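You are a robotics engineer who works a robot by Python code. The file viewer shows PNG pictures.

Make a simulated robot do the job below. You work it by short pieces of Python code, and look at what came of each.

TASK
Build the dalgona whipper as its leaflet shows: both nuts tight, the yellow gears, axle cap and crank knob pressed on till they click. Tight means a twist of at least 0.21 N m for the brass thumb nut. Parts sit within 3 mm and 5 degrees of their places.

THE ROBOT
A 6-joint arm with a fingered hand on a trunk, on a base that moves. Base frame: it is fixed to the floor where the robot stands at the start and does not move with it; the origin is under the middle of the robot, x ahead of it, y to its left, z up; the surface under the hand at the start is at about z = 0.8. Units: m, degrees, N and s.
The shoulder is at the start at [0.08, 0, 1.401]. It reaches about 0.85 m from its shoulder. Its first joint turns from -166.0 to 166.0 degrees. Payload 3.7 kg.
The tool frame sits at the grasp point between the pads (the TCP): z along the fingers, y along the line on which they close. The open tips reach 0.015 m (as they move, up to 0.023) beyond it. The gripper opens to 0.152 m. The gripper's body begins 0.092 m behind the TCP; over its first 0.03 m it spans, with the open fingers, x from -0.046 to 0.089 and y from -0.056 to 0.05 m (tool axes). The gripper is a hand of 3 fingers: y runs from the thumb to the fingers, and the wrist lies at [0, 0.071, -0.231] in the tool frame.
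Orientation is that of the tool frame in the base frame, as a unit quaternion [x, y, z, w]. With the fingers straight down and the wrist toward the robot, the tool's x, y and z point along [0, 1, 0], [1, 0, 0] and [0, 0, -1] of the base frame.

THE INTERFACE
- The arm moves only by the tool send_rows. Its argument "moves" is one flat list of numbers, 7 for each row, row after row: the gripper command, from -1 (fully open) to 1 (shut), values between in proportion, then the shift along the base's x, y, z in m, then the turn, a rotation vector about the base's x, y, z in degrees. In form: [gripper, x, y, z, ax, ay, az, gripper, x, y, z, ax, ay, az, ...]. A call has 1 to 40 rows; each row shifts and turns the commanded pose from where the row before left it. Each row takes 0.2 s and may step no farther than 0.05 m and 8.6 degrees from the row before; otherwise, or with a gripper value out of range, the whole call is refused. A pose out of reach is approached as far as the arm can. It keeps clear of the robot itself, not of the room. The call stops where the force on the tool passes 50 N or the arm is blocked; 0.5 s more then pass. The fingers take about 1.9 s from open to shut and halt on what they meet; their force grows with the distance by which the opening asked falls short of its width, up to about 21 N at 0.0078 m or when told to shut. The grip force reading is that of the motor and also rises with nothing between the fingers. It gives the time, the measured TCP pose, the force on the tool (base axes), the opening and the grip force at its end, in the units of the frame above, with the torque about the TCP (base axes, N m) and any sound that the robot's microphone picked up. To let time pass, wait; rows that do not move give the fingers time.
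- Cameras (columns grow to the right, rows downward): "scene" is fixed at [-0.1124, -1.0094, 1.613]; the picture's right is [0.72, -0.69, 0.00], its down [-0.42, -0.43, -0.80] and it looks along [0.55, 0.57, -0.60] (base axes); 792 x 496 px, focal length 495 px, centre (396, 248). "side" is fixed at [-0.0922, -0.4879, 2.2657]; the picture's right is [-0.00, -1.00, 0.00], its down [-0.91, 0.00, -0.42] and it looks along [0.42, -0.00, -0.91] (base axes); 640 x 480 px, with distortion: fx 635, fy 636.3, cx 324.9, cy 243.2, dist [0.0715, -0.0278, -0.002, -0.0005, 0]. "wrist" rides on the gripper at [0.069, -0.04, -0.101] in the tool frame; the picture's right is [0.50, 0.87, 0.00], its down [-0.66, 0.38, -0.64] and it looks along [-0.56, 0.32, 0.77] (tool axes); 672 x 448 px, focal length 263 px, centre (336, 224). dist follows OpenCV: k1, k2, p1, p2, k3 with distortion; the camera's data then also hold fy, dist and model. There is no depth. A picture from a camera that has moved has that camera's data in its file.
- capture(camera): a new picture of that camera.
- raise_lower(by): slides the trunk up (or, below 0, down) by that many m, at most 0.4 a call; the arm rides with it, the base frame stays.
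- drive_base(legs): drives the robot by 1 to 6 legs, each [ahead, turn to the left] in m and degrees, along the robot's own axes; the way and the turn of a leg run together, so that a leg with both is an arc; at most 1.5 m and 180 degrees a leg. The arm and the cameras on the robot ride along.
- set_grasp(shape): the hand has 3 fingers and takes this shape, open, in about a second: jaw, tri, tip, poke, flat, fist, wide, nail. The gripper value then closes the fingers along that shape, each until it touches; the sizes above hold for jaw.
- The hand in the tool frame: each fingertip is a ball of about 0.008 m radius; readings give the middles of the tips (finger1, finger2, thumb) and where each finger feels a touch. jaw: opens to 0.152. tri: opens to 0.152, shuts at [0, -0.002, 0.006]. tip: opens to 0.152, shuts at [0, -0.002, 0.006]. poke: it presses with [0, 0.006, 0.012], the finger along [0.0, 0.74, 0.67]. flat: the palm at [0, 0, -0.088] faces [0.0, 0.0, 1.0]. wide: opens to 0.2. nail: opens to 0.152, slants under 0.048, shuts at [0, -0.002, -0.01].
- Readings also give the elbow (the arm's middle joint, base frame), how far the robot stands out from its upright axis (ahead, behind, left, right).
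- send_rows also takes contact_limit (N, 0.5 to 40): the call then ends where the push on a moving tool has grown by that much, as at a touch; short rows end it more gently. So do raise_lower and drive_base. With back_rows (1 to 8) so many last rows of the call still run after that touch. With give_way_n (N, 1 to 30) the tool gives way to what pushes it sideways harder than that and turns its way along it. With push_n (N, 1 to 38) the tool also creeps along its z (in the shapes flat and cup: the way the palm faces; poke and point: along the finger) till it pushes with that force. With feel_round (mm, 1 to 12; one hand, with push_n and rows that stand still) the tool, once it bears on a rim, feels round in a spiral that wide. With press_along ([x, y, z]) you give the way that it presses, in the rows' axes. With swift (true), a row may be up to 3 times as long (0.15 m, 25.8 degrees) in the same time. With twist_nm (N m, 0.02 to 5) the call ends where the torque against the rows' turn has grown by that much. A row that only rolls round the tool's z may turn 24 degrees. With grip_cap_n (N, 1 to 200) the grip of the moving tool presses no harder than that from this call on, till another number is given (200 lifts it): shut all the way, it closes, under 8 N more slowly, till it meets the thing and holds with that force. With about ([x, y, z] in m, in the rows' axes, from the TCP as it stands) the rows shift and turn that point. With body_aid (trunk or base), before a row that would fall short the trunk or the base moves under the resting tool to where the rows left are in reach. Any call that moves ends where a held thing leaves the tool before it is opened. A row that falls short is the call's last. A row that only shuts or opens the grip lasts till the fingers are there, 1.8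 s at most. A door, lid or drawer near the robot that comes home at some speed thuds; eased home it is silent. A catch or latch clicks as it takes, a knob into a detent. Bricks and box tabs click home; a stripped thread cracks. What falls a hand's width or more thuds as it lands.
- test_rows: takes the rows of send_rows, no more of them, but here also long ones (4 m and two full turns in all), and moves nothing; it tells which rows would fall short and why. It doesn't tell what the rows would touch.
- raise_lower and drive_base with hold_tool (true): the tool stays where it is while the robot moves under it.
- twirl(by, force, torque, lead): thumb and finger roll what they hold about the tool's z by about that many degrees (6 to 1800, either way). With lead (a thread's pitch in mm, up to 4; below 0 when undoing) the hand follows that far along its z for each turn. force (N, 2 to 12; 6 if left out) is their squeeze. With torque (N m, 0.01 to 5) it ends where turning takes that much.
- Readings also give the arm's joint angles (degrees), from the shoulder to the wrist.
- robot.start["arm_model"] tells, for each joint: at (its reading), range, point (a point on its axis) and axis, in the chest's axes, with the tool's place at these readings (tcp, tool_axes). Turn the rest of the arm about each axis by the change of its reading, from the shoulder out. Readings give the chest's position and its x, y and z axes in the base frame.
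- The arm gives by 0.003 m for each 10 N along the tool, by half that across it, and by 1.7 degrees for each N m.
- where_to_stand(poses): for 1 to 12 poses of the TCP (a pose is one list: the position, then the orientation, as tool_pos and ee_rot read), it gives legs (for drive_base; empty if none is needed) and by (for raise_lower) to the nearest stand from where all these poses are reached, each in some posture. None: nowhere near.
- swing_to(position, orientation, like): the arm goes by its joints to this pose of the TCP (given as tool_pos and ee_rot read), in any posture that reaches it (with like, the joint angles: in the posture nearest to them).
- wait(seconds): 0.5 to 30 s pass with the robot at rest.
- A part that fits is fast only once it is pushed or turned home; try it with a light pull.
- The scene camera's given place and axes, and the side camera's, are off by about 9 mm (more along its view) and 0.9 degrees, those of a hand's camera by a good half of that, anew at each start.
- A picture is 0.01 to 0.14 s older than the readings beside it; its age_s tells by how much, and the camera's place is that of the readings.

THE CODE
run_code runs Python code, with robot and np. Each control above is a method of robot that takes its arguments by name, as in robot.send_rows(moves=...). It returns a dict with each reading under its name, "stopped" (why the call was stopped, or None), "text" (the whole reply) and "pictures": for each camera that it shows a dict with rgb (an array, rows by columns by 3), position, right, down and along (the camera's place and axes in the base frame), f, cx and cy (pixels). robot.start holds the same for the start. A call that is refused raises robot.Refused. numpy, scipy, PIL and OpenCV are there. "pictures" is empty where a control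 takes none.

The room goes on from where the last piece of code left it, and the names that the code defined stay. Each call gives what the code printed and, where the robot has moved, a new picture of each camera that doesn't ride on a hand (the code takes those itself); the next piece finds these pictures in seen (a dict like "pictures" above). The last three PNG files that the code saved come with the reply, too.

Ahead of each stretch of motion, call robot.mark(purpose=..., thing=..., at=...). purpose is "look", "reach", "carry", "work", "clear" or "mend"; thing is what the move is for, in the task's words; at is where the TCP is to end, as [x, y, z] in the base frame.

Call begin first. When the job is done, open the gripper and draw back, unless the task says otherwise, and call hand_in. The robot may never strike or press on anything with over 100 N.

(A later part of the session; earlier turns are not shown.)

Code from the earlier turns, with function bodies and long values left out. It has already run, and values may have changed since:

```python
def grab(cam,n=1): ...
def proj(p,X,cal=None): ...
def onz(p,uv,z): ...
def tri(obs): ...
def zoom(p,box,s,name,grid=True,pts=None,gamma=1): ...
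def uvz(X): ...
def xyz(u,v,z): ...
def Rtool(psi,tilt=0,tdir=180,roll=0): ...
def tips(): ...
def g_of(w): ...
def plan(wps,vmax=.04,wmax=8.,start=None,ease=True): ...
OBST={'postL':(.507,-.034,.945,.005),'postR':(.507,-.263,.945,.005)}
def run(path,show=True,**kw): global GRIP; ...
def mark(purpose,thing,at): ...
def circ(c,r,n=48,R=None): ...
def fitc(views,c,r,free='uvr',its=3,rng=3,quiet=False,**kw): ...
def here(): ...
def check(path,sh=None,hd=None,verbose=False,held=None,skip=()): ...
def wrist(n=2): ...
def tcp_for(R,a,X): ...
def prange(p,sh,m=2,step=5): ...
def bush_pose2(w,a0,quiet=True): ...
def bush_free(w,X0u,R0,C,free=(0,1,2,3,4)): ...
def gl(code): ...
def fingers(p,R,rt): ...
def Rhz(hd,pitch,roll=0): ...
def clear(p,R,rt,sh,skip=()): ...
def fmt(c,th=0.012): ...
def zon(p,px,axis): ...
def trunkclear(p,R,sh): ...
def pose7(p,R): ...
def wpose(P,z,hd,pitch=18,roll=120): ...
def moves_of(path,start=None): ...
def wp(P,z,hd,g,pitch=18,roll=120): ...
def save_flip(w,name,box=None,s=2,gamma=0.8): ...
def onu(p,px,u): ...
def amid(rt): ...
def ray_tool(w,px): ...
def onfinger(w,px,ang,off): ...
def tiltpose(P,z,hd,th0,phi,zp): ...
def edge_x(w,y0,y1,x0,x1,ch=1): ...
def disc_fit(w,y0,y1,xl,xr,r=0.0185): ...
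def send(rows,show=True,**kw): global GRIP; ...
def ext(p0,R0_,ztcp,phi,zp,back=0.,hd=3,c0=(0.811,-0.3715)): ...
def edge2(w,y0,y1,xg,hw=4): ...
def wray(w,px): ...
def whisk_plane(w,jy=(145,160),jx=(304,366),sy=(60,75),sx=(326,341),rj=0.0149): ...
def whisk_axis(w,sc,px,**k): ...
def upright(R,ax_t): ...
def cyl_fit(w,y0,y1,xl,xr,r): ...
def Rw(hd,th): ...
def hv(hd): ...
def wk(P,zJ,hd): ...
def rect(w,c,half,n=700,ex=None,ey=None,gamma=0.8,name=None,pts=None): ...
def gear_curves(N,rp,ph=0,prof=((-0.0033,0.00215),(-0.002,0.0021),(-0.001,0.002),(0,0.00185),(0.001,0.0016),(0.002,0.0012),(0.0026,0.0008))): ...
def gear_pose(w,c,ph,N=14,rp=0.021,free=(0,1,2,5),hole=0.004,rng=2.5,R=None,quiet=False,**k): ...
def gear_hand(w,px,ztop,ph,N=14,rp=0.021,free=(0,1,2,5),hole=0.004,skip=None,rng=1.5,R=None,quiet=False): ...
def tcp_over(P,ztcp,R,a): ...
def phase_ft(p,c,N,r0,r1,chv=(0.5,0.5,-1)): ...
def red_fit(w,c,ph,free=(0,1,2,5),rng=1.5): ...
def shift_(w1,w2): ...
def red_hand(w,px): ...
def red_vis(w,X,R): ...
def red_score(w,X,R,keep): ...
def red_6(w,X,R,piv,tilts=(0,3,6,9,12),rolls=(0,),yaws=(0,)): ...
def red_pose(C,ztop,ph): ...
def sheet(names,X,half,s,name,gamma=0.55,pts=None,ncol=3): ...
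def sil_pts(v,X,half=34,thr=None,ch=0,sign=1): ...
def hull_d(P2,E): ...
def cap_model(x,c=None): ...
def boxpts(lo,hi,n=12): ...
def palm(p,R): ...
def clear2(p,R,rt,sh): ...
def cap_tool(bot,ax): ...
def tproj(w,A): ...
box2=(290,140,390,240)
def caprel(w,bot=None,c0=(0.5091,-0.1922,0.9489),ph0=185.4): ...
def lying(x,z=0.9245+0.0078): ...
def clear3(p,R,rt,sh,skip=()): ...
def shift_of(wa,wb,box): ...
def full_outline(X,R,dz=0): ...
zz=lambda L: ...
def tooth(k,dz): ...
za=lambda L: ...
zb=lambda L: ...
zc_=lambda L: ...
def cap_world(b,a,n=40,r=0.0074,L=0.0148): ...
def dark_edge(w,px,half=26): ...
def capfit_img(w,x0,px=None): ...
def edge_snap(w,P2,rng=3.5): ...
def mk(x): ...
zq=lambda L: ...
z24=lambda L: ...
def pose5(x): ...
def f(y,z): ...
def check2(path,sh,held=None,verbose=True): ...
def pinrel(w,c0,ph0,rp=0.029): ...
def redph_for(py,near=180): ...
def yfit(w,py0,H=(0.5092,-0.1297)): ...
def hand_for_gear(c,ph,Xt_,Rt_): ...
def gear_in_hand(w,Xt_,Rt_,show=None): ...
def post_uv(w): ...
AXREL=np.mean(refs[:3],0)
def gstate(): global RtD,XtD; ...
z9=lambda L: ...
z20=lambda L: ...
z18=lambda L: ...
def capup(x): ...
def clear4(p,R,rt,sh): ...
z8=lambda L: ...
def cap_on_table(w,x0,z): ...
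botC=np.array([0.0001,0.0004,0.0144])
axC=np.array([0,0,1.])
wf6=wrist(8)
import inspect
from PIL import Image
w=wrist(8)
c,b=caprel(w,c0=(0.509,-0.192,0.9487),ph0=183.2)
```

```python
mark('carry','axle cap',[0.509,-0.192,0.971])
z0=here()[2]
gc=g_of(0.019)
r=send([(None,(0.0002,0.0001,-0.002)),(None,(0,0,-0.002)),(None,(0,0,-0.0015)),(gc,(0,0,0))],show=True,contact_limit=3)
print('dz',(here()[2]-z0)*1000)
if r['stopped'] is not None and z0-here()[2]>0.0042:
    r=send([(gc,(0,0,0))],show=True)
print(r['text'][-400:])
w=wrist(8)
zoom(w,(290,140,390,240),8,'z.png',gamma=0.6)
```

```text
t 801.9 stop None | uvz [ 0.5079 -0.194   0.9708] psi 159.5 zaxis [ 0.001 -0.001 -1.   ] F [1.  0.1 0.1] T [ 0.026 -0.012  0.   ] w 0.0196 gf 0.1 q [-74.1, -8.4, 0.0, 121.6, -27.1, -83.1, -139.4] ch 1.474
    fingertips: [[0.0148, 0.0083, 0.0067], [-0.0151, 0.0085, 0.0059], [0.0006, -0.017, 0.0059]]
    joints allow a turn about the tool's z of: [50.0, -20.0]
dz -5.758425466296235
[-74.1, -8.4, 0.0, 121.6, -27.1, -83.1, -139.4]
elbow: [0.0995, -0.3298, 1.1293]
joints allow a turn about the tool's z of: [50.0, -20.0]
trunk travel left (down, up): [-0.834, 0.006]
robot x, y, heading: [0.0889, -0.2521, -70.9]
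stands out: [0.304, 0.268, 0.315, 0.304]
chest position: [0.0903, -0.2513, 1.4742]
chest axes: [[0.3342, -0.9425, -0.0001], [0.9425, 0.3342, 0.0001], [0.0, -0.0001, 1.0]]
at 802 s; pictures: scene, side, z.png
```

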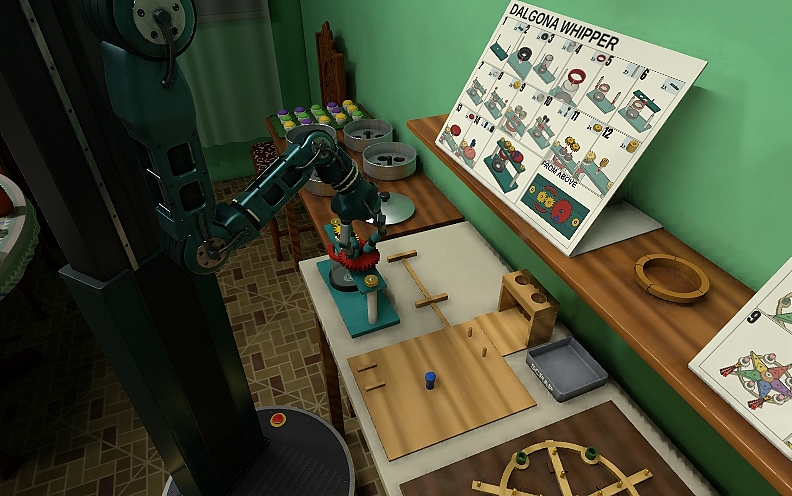

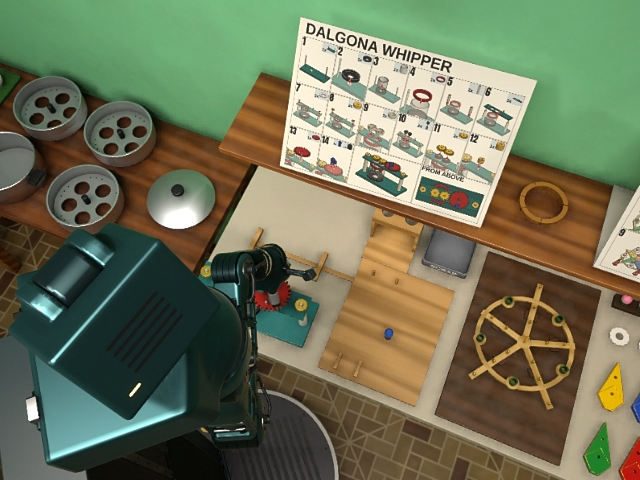

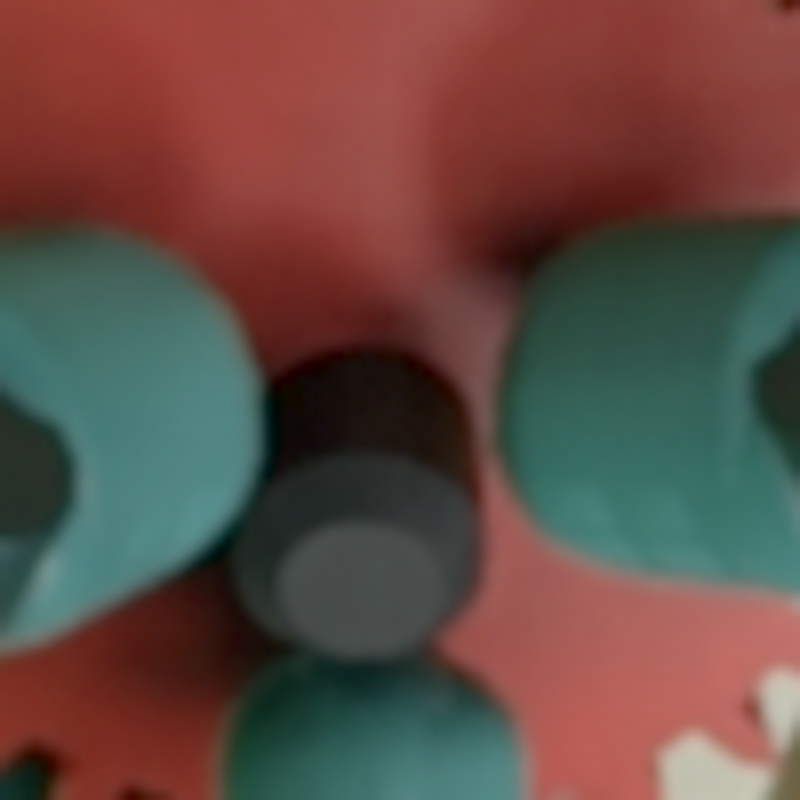

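```python
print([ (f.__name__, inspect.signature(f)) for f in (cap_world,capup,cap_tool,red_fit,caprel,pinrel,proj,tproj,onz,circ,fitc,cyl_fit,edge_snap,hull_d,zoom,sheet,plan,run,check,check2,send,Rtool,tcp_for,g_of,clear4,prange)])
res=red_fit(w,np.array([0.5089,-0.1925,0.9491]),183.2); print(res)
c=res[0] if isinstance(res,tuple) else res
for zb in (0.950,0.953,0.956):
    P=capup([c[0],c[1],zb])
    print(type(P), np.shape(P))
```

```text
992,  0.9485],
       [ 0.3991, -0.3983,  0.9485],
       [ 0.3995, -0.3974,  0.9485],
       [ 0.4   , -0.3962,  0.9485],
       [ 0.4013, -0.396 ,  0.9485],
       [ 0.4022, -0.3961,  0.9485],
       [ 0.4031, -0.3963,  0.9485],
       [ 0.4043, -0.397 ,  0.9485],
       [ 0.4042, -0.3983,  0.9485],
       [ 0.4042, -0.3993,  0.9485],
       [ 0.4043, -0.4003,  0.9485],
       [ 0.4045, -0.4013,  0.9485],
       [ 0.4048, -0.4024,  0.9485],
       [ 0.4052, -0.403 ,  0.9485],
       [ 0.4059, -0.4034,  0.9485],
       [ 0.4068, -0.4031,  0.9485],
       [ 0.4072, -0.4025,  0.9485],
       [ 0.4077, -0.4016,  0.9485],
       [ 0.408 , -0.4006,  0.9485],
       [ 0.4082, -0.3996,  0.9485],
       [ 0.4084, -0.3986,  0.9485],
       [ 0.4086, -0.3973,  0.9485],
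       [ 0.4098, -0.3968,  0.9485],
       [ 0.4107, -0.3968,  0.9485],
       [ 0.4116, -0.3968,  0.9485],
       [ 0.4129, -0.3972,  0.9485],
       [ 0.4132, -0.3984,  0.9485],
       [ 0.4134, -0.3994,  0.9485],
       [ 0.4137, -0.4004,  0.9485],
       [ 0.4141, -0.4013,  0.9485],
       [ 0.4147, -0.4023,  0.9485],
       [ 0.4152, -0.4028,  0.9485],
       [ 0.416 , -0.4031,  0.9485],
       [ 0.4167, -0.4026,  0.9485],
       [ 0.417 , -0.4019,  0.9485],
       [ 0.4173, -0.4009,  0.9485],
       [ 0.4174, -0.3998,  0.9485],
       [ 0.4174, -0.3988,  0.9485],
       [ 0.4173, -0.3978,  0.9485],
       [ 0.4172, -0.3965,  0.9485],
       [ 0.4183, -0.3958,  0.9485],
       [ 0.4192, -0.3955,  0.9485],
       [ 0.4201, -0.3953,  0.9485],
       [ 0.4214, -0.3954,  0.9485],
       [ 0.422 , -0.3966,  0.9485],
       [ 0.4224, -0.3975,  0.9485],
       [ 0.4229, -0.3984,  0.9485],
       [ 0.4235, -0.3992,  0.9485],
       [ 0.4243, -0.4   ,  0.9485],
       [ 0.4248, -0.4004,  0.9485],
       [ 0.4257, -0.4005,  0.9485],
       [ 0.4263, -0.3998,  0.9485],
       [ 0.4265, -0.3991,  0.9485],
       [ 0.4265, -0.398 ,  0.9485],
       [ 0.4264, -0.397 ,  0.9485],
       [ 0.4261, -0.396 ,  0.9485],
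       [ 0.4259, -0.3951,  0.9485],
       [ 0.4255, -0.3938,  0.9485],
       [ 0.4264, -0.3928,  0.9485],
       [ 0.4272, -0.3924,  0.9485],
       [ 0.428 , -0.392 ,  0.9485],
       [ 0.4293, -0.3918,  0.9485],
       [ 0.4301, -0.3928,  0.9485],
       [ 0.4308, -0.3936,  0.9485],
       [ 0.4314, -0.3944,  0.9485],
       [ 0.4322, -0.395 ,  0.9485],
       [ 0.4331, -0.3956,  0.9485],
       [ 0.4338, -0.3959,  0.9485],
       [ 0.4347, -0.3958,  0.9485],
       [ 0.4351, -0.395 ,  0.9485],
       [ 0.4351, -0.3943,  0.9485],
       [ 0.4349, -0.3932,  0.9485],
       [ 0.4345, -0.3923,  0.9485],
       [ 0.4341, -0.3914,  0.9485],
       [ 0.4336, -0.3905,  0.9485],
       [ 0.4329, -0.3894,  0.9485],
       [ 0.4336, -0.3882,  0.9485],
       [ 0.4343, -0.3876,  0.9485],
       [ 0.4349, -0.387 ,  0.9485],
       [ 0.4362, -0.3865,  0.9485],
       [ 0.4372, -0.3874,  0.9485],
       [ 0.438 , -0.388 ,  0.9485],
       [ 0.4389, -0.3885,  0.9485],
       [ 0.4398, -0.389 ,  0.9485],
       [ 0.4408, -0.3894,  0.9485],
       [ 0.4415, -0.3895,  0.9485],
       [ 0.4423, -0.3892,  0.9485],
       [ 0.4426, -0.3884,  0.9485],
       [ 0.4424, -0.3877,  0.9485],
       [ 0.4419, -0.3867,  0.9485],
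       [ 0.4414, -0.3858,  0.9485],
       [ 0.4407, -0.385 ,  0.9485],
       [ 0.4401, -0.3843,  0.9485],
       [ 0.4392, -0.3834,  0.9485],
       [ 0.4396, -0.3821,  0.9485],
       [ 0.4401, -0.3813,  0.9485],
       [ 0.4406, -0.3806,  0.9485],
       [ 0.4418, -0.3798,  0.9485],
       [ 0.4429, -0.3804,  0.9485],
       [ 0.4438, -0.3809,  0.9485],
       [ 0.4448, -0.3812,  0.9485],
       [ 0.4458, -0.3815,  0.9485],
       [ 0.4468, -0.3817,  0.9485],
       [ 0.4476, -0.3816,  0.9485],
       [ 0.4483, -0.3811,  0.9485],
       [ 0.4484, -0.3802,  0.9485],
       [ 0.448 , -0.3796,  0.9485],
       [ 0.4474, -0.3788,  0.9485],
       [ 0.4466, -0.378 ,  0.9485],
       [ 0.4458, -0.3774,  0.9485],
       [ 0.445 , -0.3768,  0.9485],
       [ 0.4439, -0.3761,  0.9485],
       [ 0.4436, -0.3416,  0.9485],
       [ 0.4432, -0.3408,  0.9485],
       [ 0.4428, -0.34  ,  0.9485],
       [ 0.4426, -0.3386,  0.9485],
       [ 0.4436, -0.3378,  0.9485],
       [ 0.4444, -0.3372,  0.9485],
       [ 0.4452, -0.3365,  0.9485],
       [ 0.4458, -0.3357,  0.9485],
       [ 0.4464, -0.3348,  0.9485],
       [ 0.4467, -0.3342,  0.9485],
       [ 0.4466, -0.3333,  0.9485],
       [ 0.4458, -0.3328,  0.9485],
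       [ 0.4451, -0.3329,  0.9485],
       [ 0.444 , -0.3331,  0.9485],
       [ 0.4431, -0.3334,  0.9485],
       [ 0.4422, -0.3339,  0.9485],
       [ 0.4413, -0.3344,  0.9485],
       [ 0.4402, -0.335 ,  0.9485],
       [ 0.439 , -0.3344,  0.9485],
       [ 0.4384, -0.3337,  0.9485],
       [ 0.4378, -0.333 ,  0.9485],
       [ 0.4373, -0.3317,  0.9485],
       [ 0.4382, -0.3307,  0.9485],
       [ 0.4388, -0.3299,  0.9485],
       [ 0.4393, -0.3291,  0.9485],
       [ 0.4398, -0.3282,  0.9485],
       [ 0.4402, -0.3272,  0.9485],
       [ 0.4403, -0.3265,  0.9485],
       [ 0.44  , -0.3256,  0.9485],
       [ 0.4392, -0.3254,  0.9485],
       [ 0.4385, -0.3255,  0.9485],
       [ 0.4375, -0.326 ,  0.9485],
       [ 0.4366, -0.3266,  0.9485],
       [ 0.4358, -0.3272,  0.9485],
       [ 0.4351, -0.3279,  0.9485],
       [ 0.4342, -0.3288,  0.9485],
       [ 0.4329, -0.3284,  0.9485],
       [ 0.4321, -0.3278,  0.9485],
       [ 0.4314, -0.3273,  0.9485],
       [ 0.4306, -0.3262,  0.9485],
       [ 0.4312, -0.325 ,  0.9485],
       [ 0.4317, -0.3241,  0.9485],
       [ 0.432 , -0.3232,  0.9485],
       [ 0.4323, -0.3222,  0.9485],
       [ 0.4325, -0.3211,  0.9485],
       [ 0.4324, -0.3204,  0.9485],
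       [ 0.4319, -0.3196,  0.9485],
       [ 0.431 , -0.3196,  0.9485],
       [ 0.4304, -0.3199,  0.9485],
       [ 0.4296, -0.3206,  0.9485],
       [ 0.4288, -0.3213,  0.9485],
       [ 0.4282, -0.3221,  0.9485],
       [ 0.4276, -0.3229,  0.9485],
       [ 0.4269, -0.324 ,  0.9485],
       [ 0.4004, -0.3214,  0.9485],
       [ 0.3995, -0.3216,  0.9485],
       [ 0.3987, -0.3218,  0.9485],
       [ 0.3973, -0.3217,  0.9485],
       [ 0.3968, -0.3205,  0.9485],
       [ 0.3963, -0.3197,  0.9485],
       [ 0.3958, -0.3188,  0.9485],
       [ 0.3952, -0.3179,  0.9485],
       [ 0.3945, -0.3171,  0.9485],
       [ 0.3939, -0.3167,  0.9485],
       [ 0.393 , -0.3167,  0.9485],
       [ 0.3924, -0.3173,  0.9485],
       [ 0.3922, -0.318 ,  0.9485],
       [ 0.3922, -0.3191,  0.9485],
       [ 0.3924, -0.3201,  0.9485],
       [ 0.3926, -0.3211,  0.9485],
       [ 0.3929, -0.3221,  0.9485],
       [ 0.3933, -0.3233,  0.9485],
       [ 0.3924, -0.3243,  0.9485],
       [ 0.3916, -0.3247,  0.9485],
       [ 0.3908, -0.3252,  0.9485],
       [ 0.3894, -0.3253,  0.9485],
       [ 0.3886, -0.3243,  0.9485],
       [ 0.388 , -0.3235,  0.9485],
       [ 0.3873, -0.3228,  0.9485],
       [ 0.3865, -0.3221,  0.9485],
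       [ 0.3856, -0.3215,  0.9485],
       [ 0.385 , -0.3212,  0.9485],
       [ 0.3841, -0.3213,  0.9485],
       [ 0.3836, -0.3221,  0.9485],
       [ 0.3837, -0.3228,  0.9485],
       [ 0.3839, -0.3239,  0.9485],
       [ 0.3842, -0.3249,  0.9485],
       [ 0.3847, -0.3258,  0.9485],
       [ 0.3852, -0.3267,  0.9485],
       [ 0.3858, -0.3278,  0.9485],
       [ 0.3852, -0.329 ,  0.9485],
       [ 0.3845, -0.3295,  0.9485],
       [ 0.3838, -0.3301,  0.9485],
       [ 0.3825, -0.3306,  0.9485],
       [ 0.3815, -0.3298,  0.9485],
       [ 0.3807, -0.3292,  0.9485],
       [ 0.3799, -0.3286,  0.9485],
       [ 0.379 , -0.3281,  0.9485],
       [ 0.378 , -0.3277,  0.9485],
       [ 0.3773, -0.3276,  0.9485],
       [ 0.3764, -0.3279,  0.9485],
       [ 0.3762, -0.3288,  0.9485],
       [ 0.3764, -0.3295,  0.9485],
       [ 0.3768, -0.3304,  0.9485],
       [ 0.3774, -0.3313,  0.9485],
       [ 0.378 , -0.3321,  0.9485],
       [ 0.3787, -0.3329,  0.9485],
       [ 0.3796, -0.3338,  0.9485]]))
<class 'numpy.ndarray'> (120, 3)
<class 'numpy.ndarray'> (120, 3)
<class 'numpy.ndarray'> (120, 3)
at 802 s; pictures: none, as the robot has not moved
```

```python
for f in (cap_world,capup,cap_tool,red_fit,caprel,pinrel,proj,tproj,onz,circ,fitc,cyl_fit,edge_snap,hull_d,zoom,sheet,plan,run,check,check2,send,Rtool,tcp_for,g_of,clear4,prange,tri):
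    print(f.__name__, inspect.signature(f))
print([type(x) for x in res], res[0], res[1] if np.size(res[1])<5 else '')
c=np.array(res[0])
box=(290,140,390,240)
# top circle centre in image
px=np.array([290+360/8,140+588/8])
for z in (0.964,0.968,0.970,0.972,0.974):
    print(z, proj(w,xyz([c[0],c[1],z])) , px)
```

```text
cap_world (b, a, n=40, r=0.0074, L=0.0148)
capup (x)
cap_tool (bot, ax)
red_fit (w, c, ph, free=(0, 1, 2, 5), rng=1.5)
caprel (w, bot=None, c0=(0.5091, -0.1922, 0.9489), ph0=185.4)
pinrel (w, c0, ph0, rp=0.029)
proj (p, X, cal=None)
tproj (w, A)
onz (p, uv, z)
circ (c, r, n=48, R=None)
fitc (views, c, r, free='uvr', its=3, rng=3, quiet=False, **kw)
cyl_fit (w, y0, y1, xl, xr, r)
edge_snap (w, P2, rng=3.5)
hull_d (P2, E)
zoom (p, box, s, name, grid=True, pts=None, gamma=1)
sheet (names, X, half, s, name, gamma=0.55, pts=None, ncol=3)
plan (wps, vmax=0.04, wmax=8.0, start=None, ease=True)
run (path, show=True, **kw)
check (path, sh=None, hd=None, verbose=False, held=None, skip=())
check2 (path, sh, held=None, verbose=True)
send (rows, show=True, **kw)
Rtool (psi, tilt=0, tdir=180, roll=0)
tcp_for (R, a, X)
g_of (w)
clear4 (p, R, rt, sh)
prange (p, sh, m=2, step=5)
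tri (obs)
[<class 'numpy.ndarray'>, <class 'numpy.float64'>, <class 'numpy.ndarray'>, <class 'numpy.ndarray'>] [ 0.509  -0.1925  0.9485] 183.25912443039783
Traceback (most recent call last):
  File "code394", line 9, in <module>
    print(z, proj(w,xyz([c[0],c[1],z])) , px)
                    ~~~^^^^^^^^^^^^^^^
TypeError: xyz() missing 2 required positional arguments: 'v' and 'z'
at 802 s; pictures: none, as the robot has not moved
```

```python
for z in (0.964,0.968,0.970,0.972,0.974):
    print(z, proj(w,xyz(c[0],c[1],z)) , px)
# least squares for z from the flat top's centre
from scipy.optimize import least_squares
s_=least_squares(lambda z: np.ravel(proj(w,xyz(c[0],c[1],z[0])))-px,[0.97]); print(s_.x,s_.fun)
zb=s_.x[0]-0.0148
P=capup([c[0],c[1],zb])
zoom(w,box,8,'z.png',grid=False,pts=proj(w,P),gamma=0.6)
```

```text
0.964 [334.505  209.4118] [335.  213.5]
0.968 [334.4406 214.3125] [335.  213.5]
0.97 [334.4073 216.8521] [335.  213.5]
0.972 [334.3731 219.454 ] [335.  213.5]
0.974 [334.338  222.1206] [335.  213.5]
[0.9673] [-0.5486 -0.0072]
at 802 s; pictures: z.png
```

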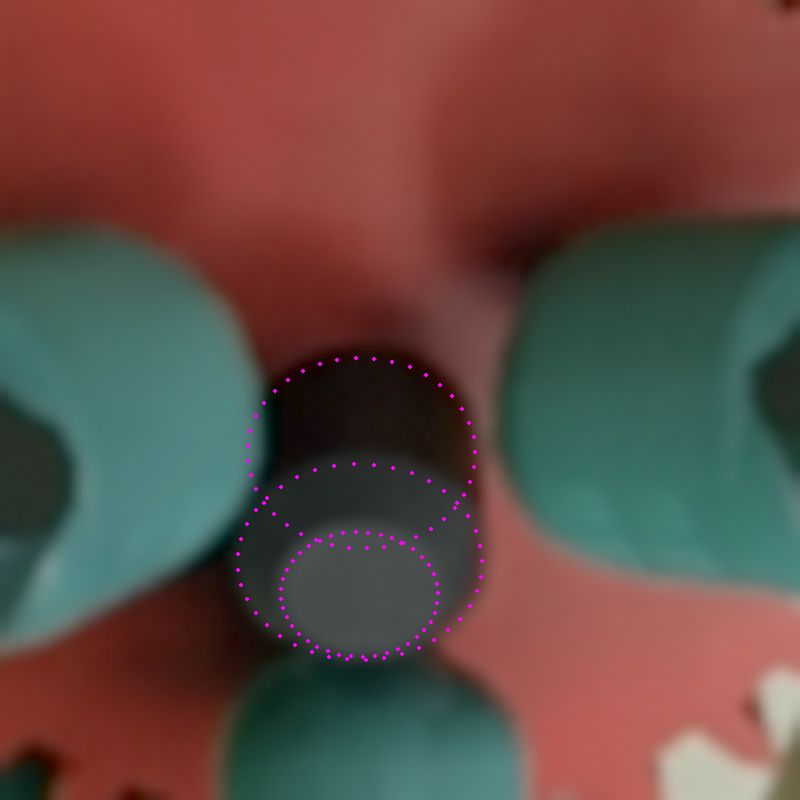

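```python
mark('reach','axle cap',[0.509,-0.1925,0.985])
r=send([(None,(0.0006,0.0008,0.005)),(None,(0.0003,0.0003,0.005)),(None,(0,0,0.0045)),(1,(0,0,0))],show=True,grip_cap_n=200)
w=wrist(8)
res=red_fit(w,c,183.2); c=np.array(res[0]); print(c,res[1], here())
zoom(w,box,8,'z.png',grid=False,pts=proj(w,capup([c[0],c[1],zb])),gamma=0.6)
```

```text
t 804.0 stop None | uvz [ 0.5104 -0.1922  0.9866] psi 159.5 zaxis [ 0.001 -0.001 -1.   ] F [ 1.5 -1.6  0. ] T [ 0.004 -0.009 -0.05 ] w 0.0001 gf 20.8 q [-74.2, -7.3, 0.0, 123.9, -27.0, -86.2, -140.9] ch 1.474
    fingertips: [[0.0065, 0.004, 0.0063], [-0.0078, 0.0041, 0.0071], [0.0, -0.0072, 0.0081]]
    joints allow a turn about the tool's z of: [50.0, -20.0]
track n [303] / 303 med 0.20 d [ 0.6 -0.2  0.9  0.   0.  -1. ]
[ 0.5097 -0.1925  0.9494] 183.14157746140907 [ 0.5105 -0.1923  0.9862]
at 804 s; pictures: scene, side, z.png
```

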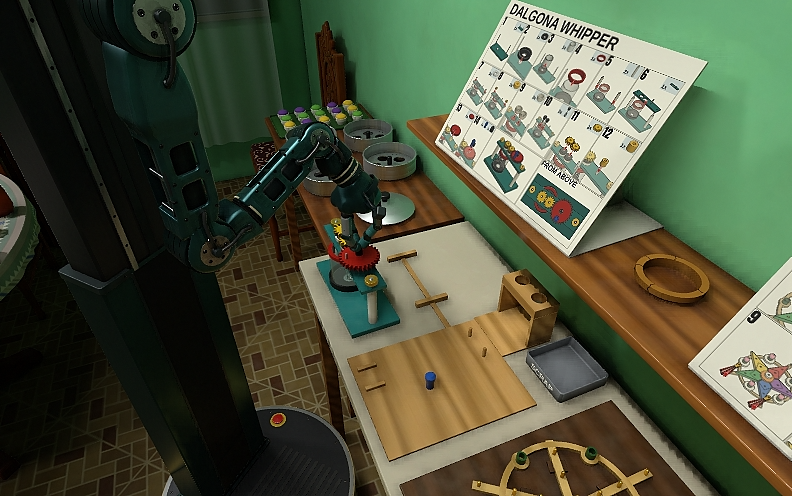

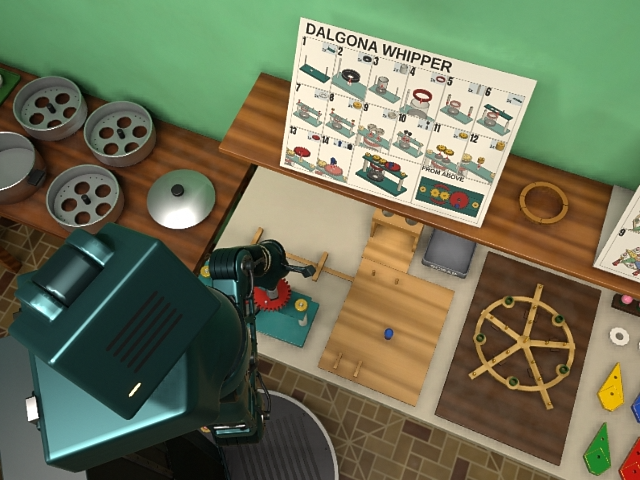

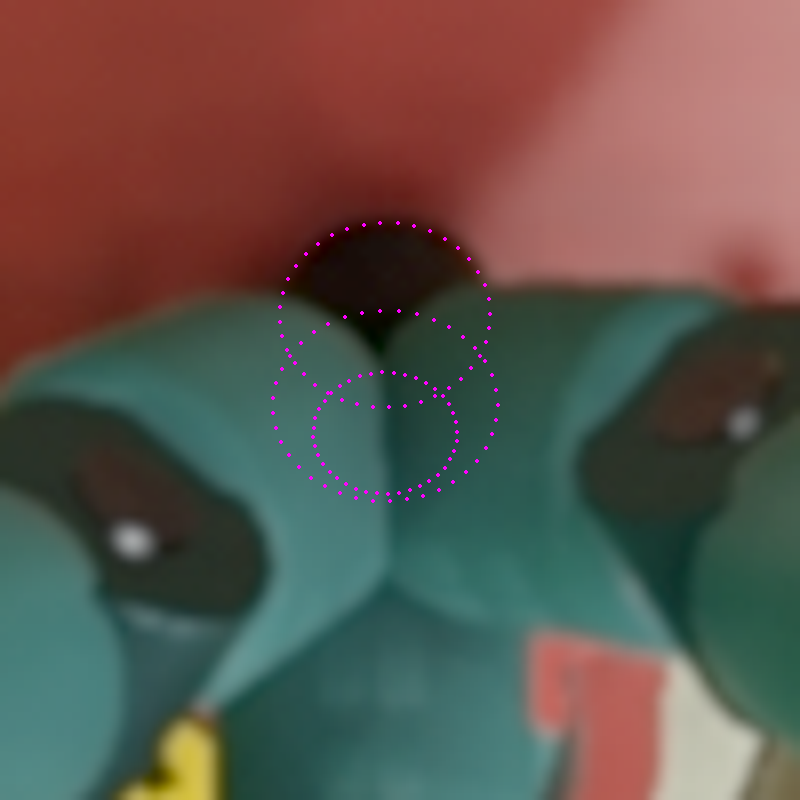

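```python
mark('work','axle cap',[0.5095,-0.1925,0.978])
r=send([(None,(0,0,0))]*8,show=True,push_n=15)
print([l for l in r['text'].split('\n') if 'heard' in l or 'push' in l or 'sound' in l])
w=wrist(8)
zoom(w,box,8,'z.png',grid=False,pts=proj(w,capup([c[0],c[1],0.949])),gamma=0.6)
```

```text
t 806.1 stop None | uvz [ 0.5092 -0.1927  0.9802] psi 159.5 zaxis [ 0.007 -0.001 -1.   ] F [-1.9  0.2 16.5] T [-0.047  0.068  0.01 ] w 0.0001 gf 4.3 q [-74.3, -7.5, 0.0, 122.9, -27.2, -84.9, -140.2] ch 1.474
    mean force: [-0.61, -0.08, 12.88]
    fingertips: [[0.0059, 0.0027, 0.0052], [-0.0078, 0.0041, 0.0071], [0.0, -0.0072, 0.0081]]
    touch: [[0.0031, 0.0021, 0.0109], -, -]
    joints allow a turn about the tool's z of: [50.0, -20.0]
    heard: snap
['heard: snap']
at 806 s; pictures: scene, side, z.png
```

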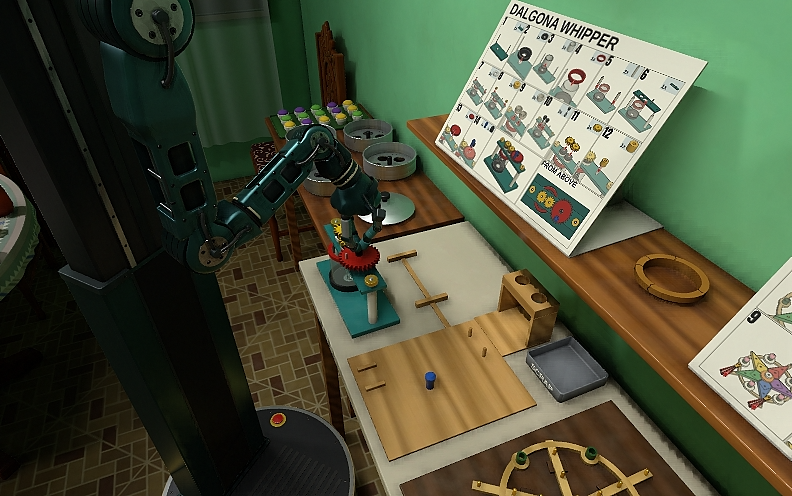

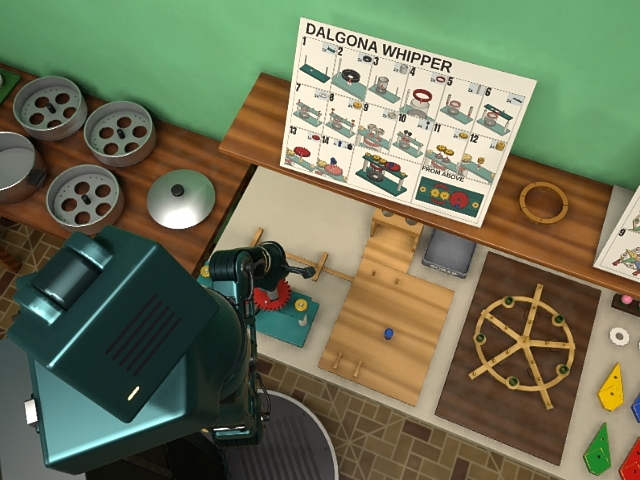

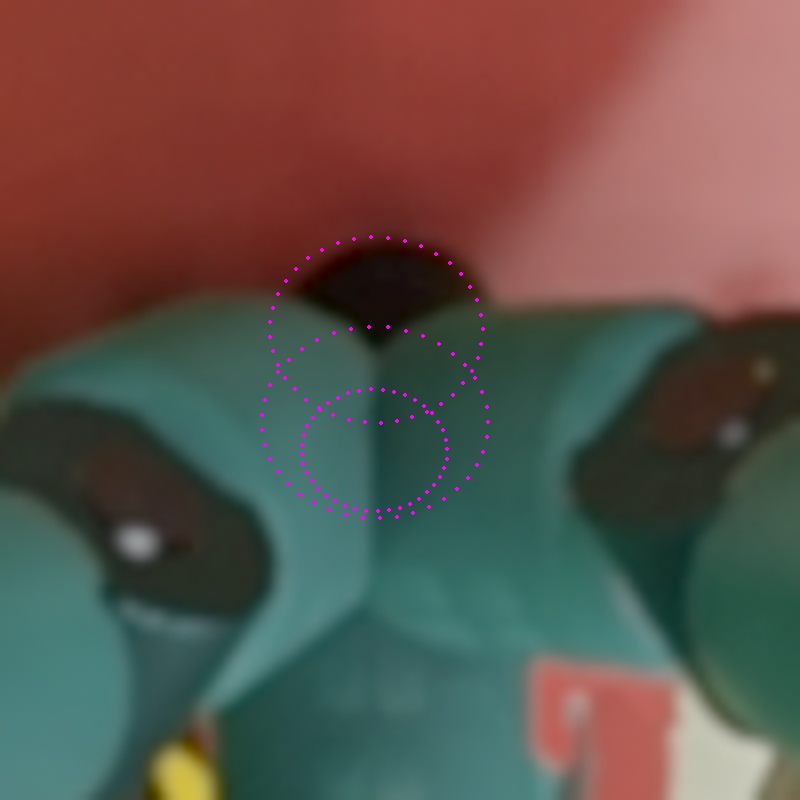

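```python
KN=np.array([0.548,-0.464])
sc=grab('scene',6); sd=grab('side',6)
names=[n for n in ('wy1','ws1','wn1','wc0','sc','sd') if n in globals()]
print(names)
for n in names:
    p=globals()[n]; X=xyz(KN[0],KN[1],0.825)
    print(n, uvz(np.array(p['position'])), proj(p,X), np.linalg.norm(np.array(p['position'])-X))
sheet(names,xyz(KN[0],KN[1],0.825),28,8,'kn.png')
print(OBST if len(str(OBST))<2500 else type(OBST))
```

```text
['wy1', 'ws1', 'wn1', 'wc0', 'sc', 'sd']
wy1 [ 0.516  -0.4858  0.9475] [378.2891 101.0935] 0.12845253747816504
ws1 [ 0.4789 -0.5909  0.948 ] [395.3836 261.1892] 0.18975559118335844
wn1 [ 0.6216 -0.5703  0.9443] [572.9601 156.3956] 0.1758834980051896
wc0 [ 0.5855 -0.4962  0.9576] [586.6111   2.7798] 0.14153682247218924
sc [ 0.2482 -0.9848  1.613 ] [429.7238 379.4675] 0.9910036092038464
sd [ 0.0845 -0.4893  2.2657] [387.6657 333.5753] 1.51363263673928
{'postL': (0.51, -0.0355, 0.942, 0.004), 'postR': (0.5095, -0.2656, 0.942, 0.004), 'knob': (0.548, -0.4645, 0.846, 0.011), 'wall': ((0.912, -2, 0), (1.2, 1, 2)), 'seat': (0.5088, -0.1098, 0.832, 0.05), 'cup': (0.509, -0.109, 0.911, 0.0465), 'tubeL': (0.5091, -0.035, 0.915, 0.01), 'peg1': (0.686, -0.382, 0.831, 0.004), 'peg2': (0.6835, -0.4415, 0.831, 0.004), 'tubeR': (0.5086, -0.265, 0.915, 0.01), 'plate': ((0.481, -0.28, 0.915), (0.537, -0.02, 0.925)), 'axle': (0.509, -0.1922, 0.96, 0.004), 'nutL': (np.float64(0.5094), np.float64(-0.0343), 0.9375, 0.014), 'nutR': (np.float64(0.5083), np.float64(-0.2646), 0.9375, 0.014), 'bush1': (np.float64(0.5094), np.float64(-0.0882), 0.9325, 0.0207), 'bush2': (np.float64(0.5092), np.float64(-0.1302), 0.9325, 0.0207), 'wh1': (np.float64(0.5094), np.float64(-0.0882), 0.9395, 0.0185), 'st1': (np.float64(0.5094), np.float64(-0.0882), 0.954, 0.004), 'wh2': (np.float64(0.5092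), np.float64(-0.1302), 0.9395, 0.0185), 'st2': (np.float64(0.5092), np.float64(-0.1302), 0.954, 0.004), 'g2': (np.float64(0.5092), np.float64(-0.1302), 0.95, 0.024), 'g1': (np.float64(0.5094), np.float64(-0.0882), 0.95, 0.024), 'spacer': (0.509, -0.1922, 0.94, 0.011), 'rtop': ((0.7803, -0.46, 0.887), (0.843, -0.34, 0.91)), 'rwall': ((0.7803, -0.46, 0.8), (0.843, -0.4505, 0.888)), 'lwall': ((0.7803, -0.35, 0.8), (0.843, -0.34, 0.888)), 'bin': ((0.75, -0.62, 0.8), (0.87, -0.486, 0.831)), 'red': (0.509, -0.192, 0.949, 0.046), 'pin': (0.48, -0.1935, 0.963, 0.003), 'bar': ((0.62, -0.2565, 0.79), (0.7005, -0.2445, 0.812)), 'spine': ((0.654, -0.34, 0.79), (0.666, -0.1, 0.804))}
at 806 s; pictures: kn.png
```

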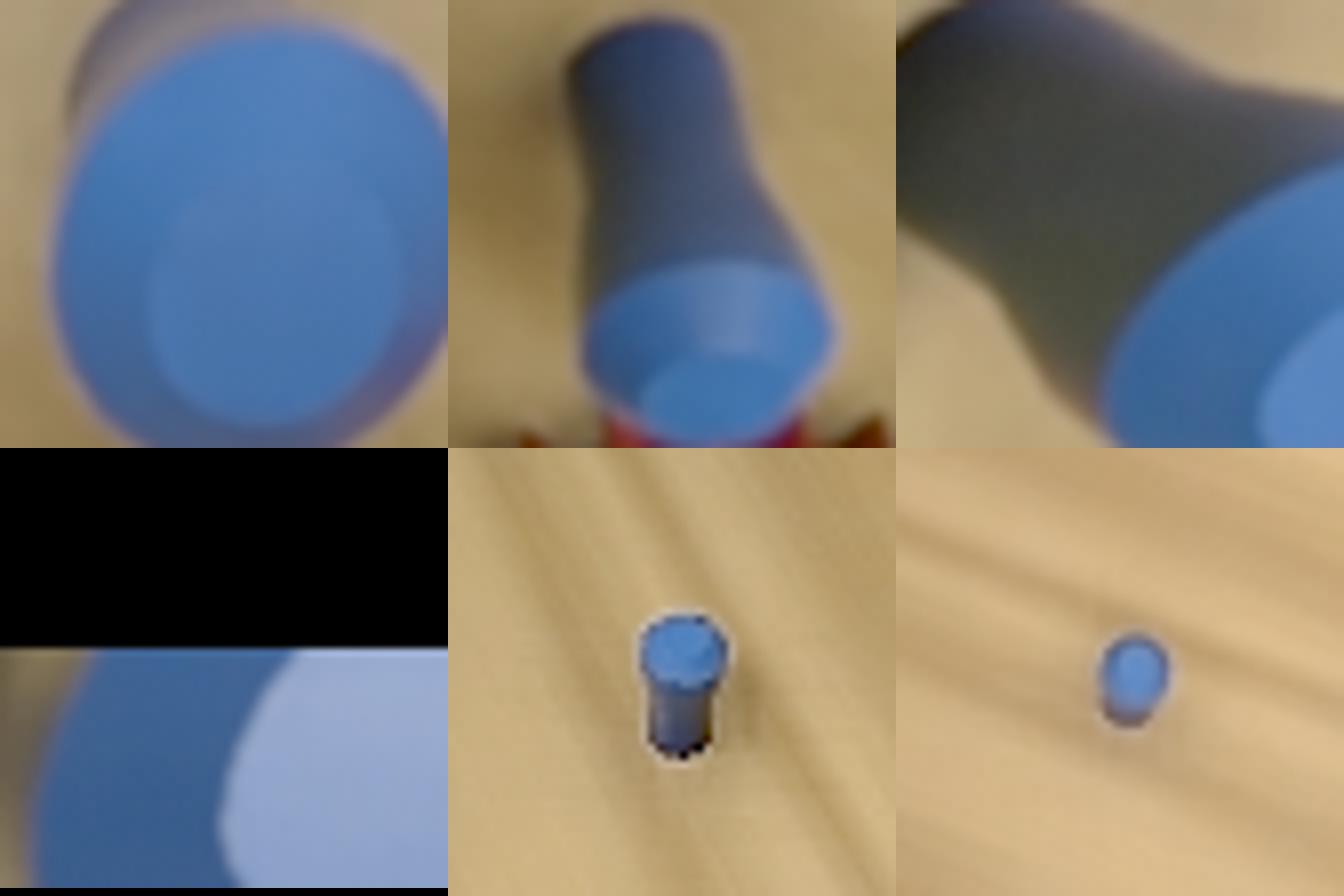

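```python
def knob_pts(u,v,zb,prof,n=36,Rm=None):
    out=[]
    for (rr,h) in prof:
        a=np.linspace(0,2*np.pi,n,endpoint=False)
        out+= [xyz(u+rr*np.cos(t),v+rr*np.sin(t),zb+h) for t in a]
    return np.array(out)
prof=[(0.0078,0),(0.0078,0.018),(0.011,0.033),(0.0066,0.038)]
P=knob_pts(0.548,-0.4645,0.8066,prof)
ims=[]
for n in ('wy1','ws1','wn1'):
    p=globals()[n]; x,y=np.ravel(proj(p,xyz(0.548,-0.4645,0.828)))
    hb=56 if n!='ws1' else 40
    zoom(p,(int(x-hb),int(y-hb),int(x+hb),int(y+hb)),8 if n!='ws1' else 11,'k_%s.png'%n,grid=False,pts=proj(p,P),gamma=0.7)
```

```text
at 806 s; pictures: k_wy1.png, k_ws1.png, k_wn1.png
```

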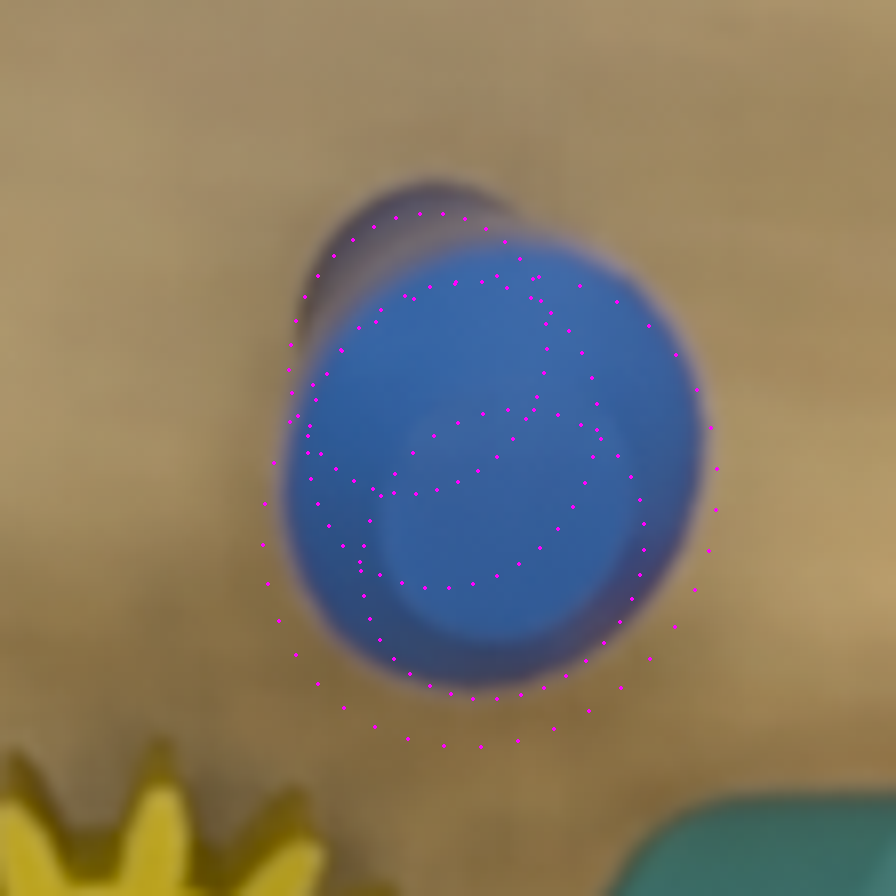

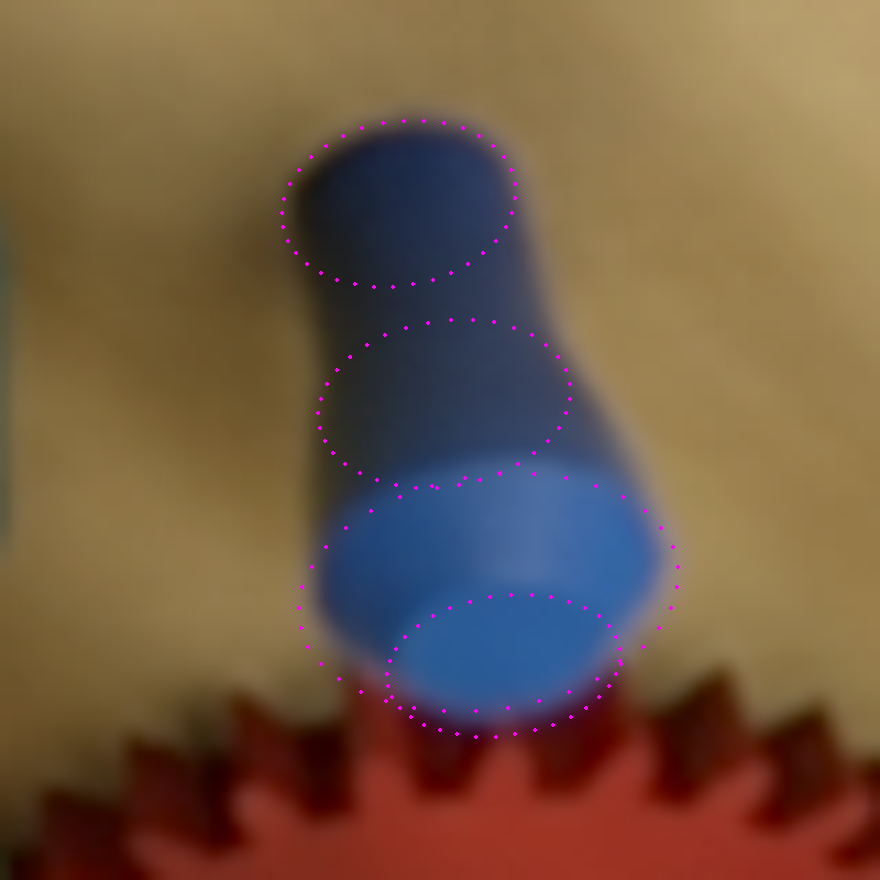

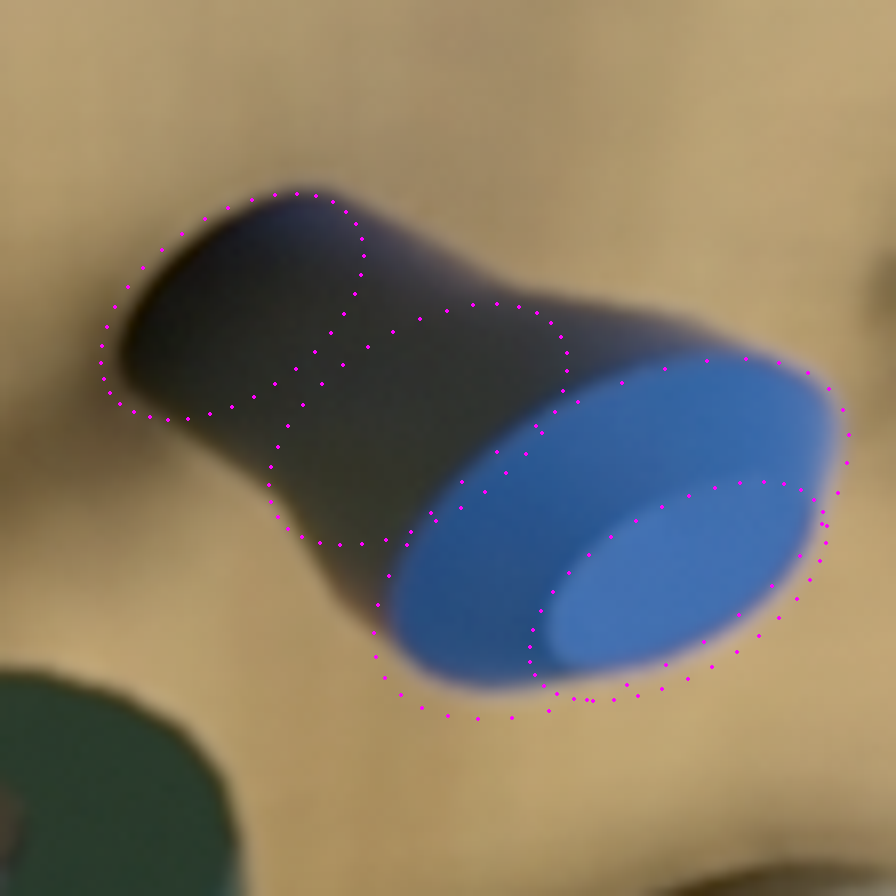

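```python
import cv2
from scipy.spatial import ConvexHull
def sdist_poly(H,E):
    # signed distance (neg inside) for convex polygon H
    h=ConvexHull(H); A_=h.equations
    return (E@A_[:,:2].T+A_[:,2]).max(1)
def knob_prof(q):
    r0,h1,r1,h2,h3,r2,h4=q
    return [(r0,0),(r0,h1),(r1,h2),(r1,h3),(r2,h4)]
def knob_rings(b,ax,q,n=36):
    ax=np.array(ax,float); ax/=np.linalg.norm(ax)
    e1=np.cross(ax,[0.3,1,0.1]); e1/=np.linalg.norm(e1); e2=np.cross(ax,e1)
    a=np.linspace(0,2*np.pi,n,endpoint=False)
    return [np.array(b)+ax*h+rr*(np.outer(np.cos(a),e1)+np.outer(np.sin(a),e2)) for rr,h in knob_prof(q)]
def knob_sd(rings2,E):
    return np.min([sdist_poly(np.vstack([rings2[i],rings2[i+1]]),E) for i in range(len(rings2)-1)],0)
def blue_edges(p,x,y,hb,thr=None,s=4):
    im=np.array(p['rgb']).astype(np.float32)
    x0,y0=max(0,int(x-hb)),max(0,int(y-hb)); sub=im[y0:int(y+hb),x0:int(x+hb)]
    sub=cv2.resize(sub,None,fx=s,fy=s,interpolation=cv2.INTER_CUBIC)
    red=sub[...,0]
    m=((sub[...,2]+12>sub[...,0]*0.9)&(sub[...,0]<95)).astype(np.uint8) | (sub[...,2]>sub[...,0]).astype(np.uint8)
    n_,lab=cv2.connectedComponents(m); l=lab[int((y-y0)*s),int((x-x0)*s)]
    cs,_=cv2.findContours((lab==l).astype(np.uint8),cv2.RETR_EXTERNAL,cv2.CHAIN_APPROX_NONE)
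    cs=max(cs,key=len)[::6,0].astype(float)
    return (cs+0.5)/s-0.5+[x0,y0]
EK={}
for n in ('wy1','ws1','wn1'):
    p=globals()[n]; x,y=np.ravel(proj(p,xyz(0.548,-0.4645,0.832)))
    EK[n]=blue_edges(p,x,y,60)
def resK(t):
    q=t[:7]; out=[]
    for i,n in enumerate(EK):
        p=globals()[n]; du,dv=t[7+2*i:9+2*i]
        rg=[proj(p,x_) for x_ in knob_rings(xyz(0.548+du,-0.4645+dv,0.8066),(0,0,1),q)]
        out.append(knob_sd(rg,EK[n]))
    out.append((t[:7]-qK0)*np.array([0,100,0,100,300,500,100]))
    return np.concatenate(out)
qK0=np.array([0.0075,0.016,0.0102,0.026,0.032,0.006,0.037])
s_=least_squares(resK,np.r_[qK0,np.zeros(6)],loss='soft_l1',f_scale=0.4,x_scale=0.001)
print(np.round(s_.x*1000,2), np.median(abs(s_.fun)))
qK=s_.x[:7]
for i,n in enumerate(EK):
    p=globals()[n]; x,y=np.ravel(proj(p,xyz(0.548,-0.4645,0.828))); du,dv=s_.x[7+2*i:9+2*i]
    hb=56 if n!='ws1' else 40
    P=np.vstack(knob_rings(xyz(0.548+du,-0.4645+dv,0.8066),(0,0,1),qK))
    zoom(p,(int(x-hb),int(y-hb),int(x+hb),int(y+hb)),8 if n!='ws1' else 11,'k_%s.png'%n,grid=False,pts=proj(p,P),gamma=0.7)
```

```text
[ 7.22 16.49 10.39 30.8  31.89  5.82 37.12 -1.9  -0.18 -0.35  0.58 -1.1  -0.2 ] 0.2862873780206314
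at 806 s; pictures: k_wy1.png, k_ws1.png, k_wn1.png
```

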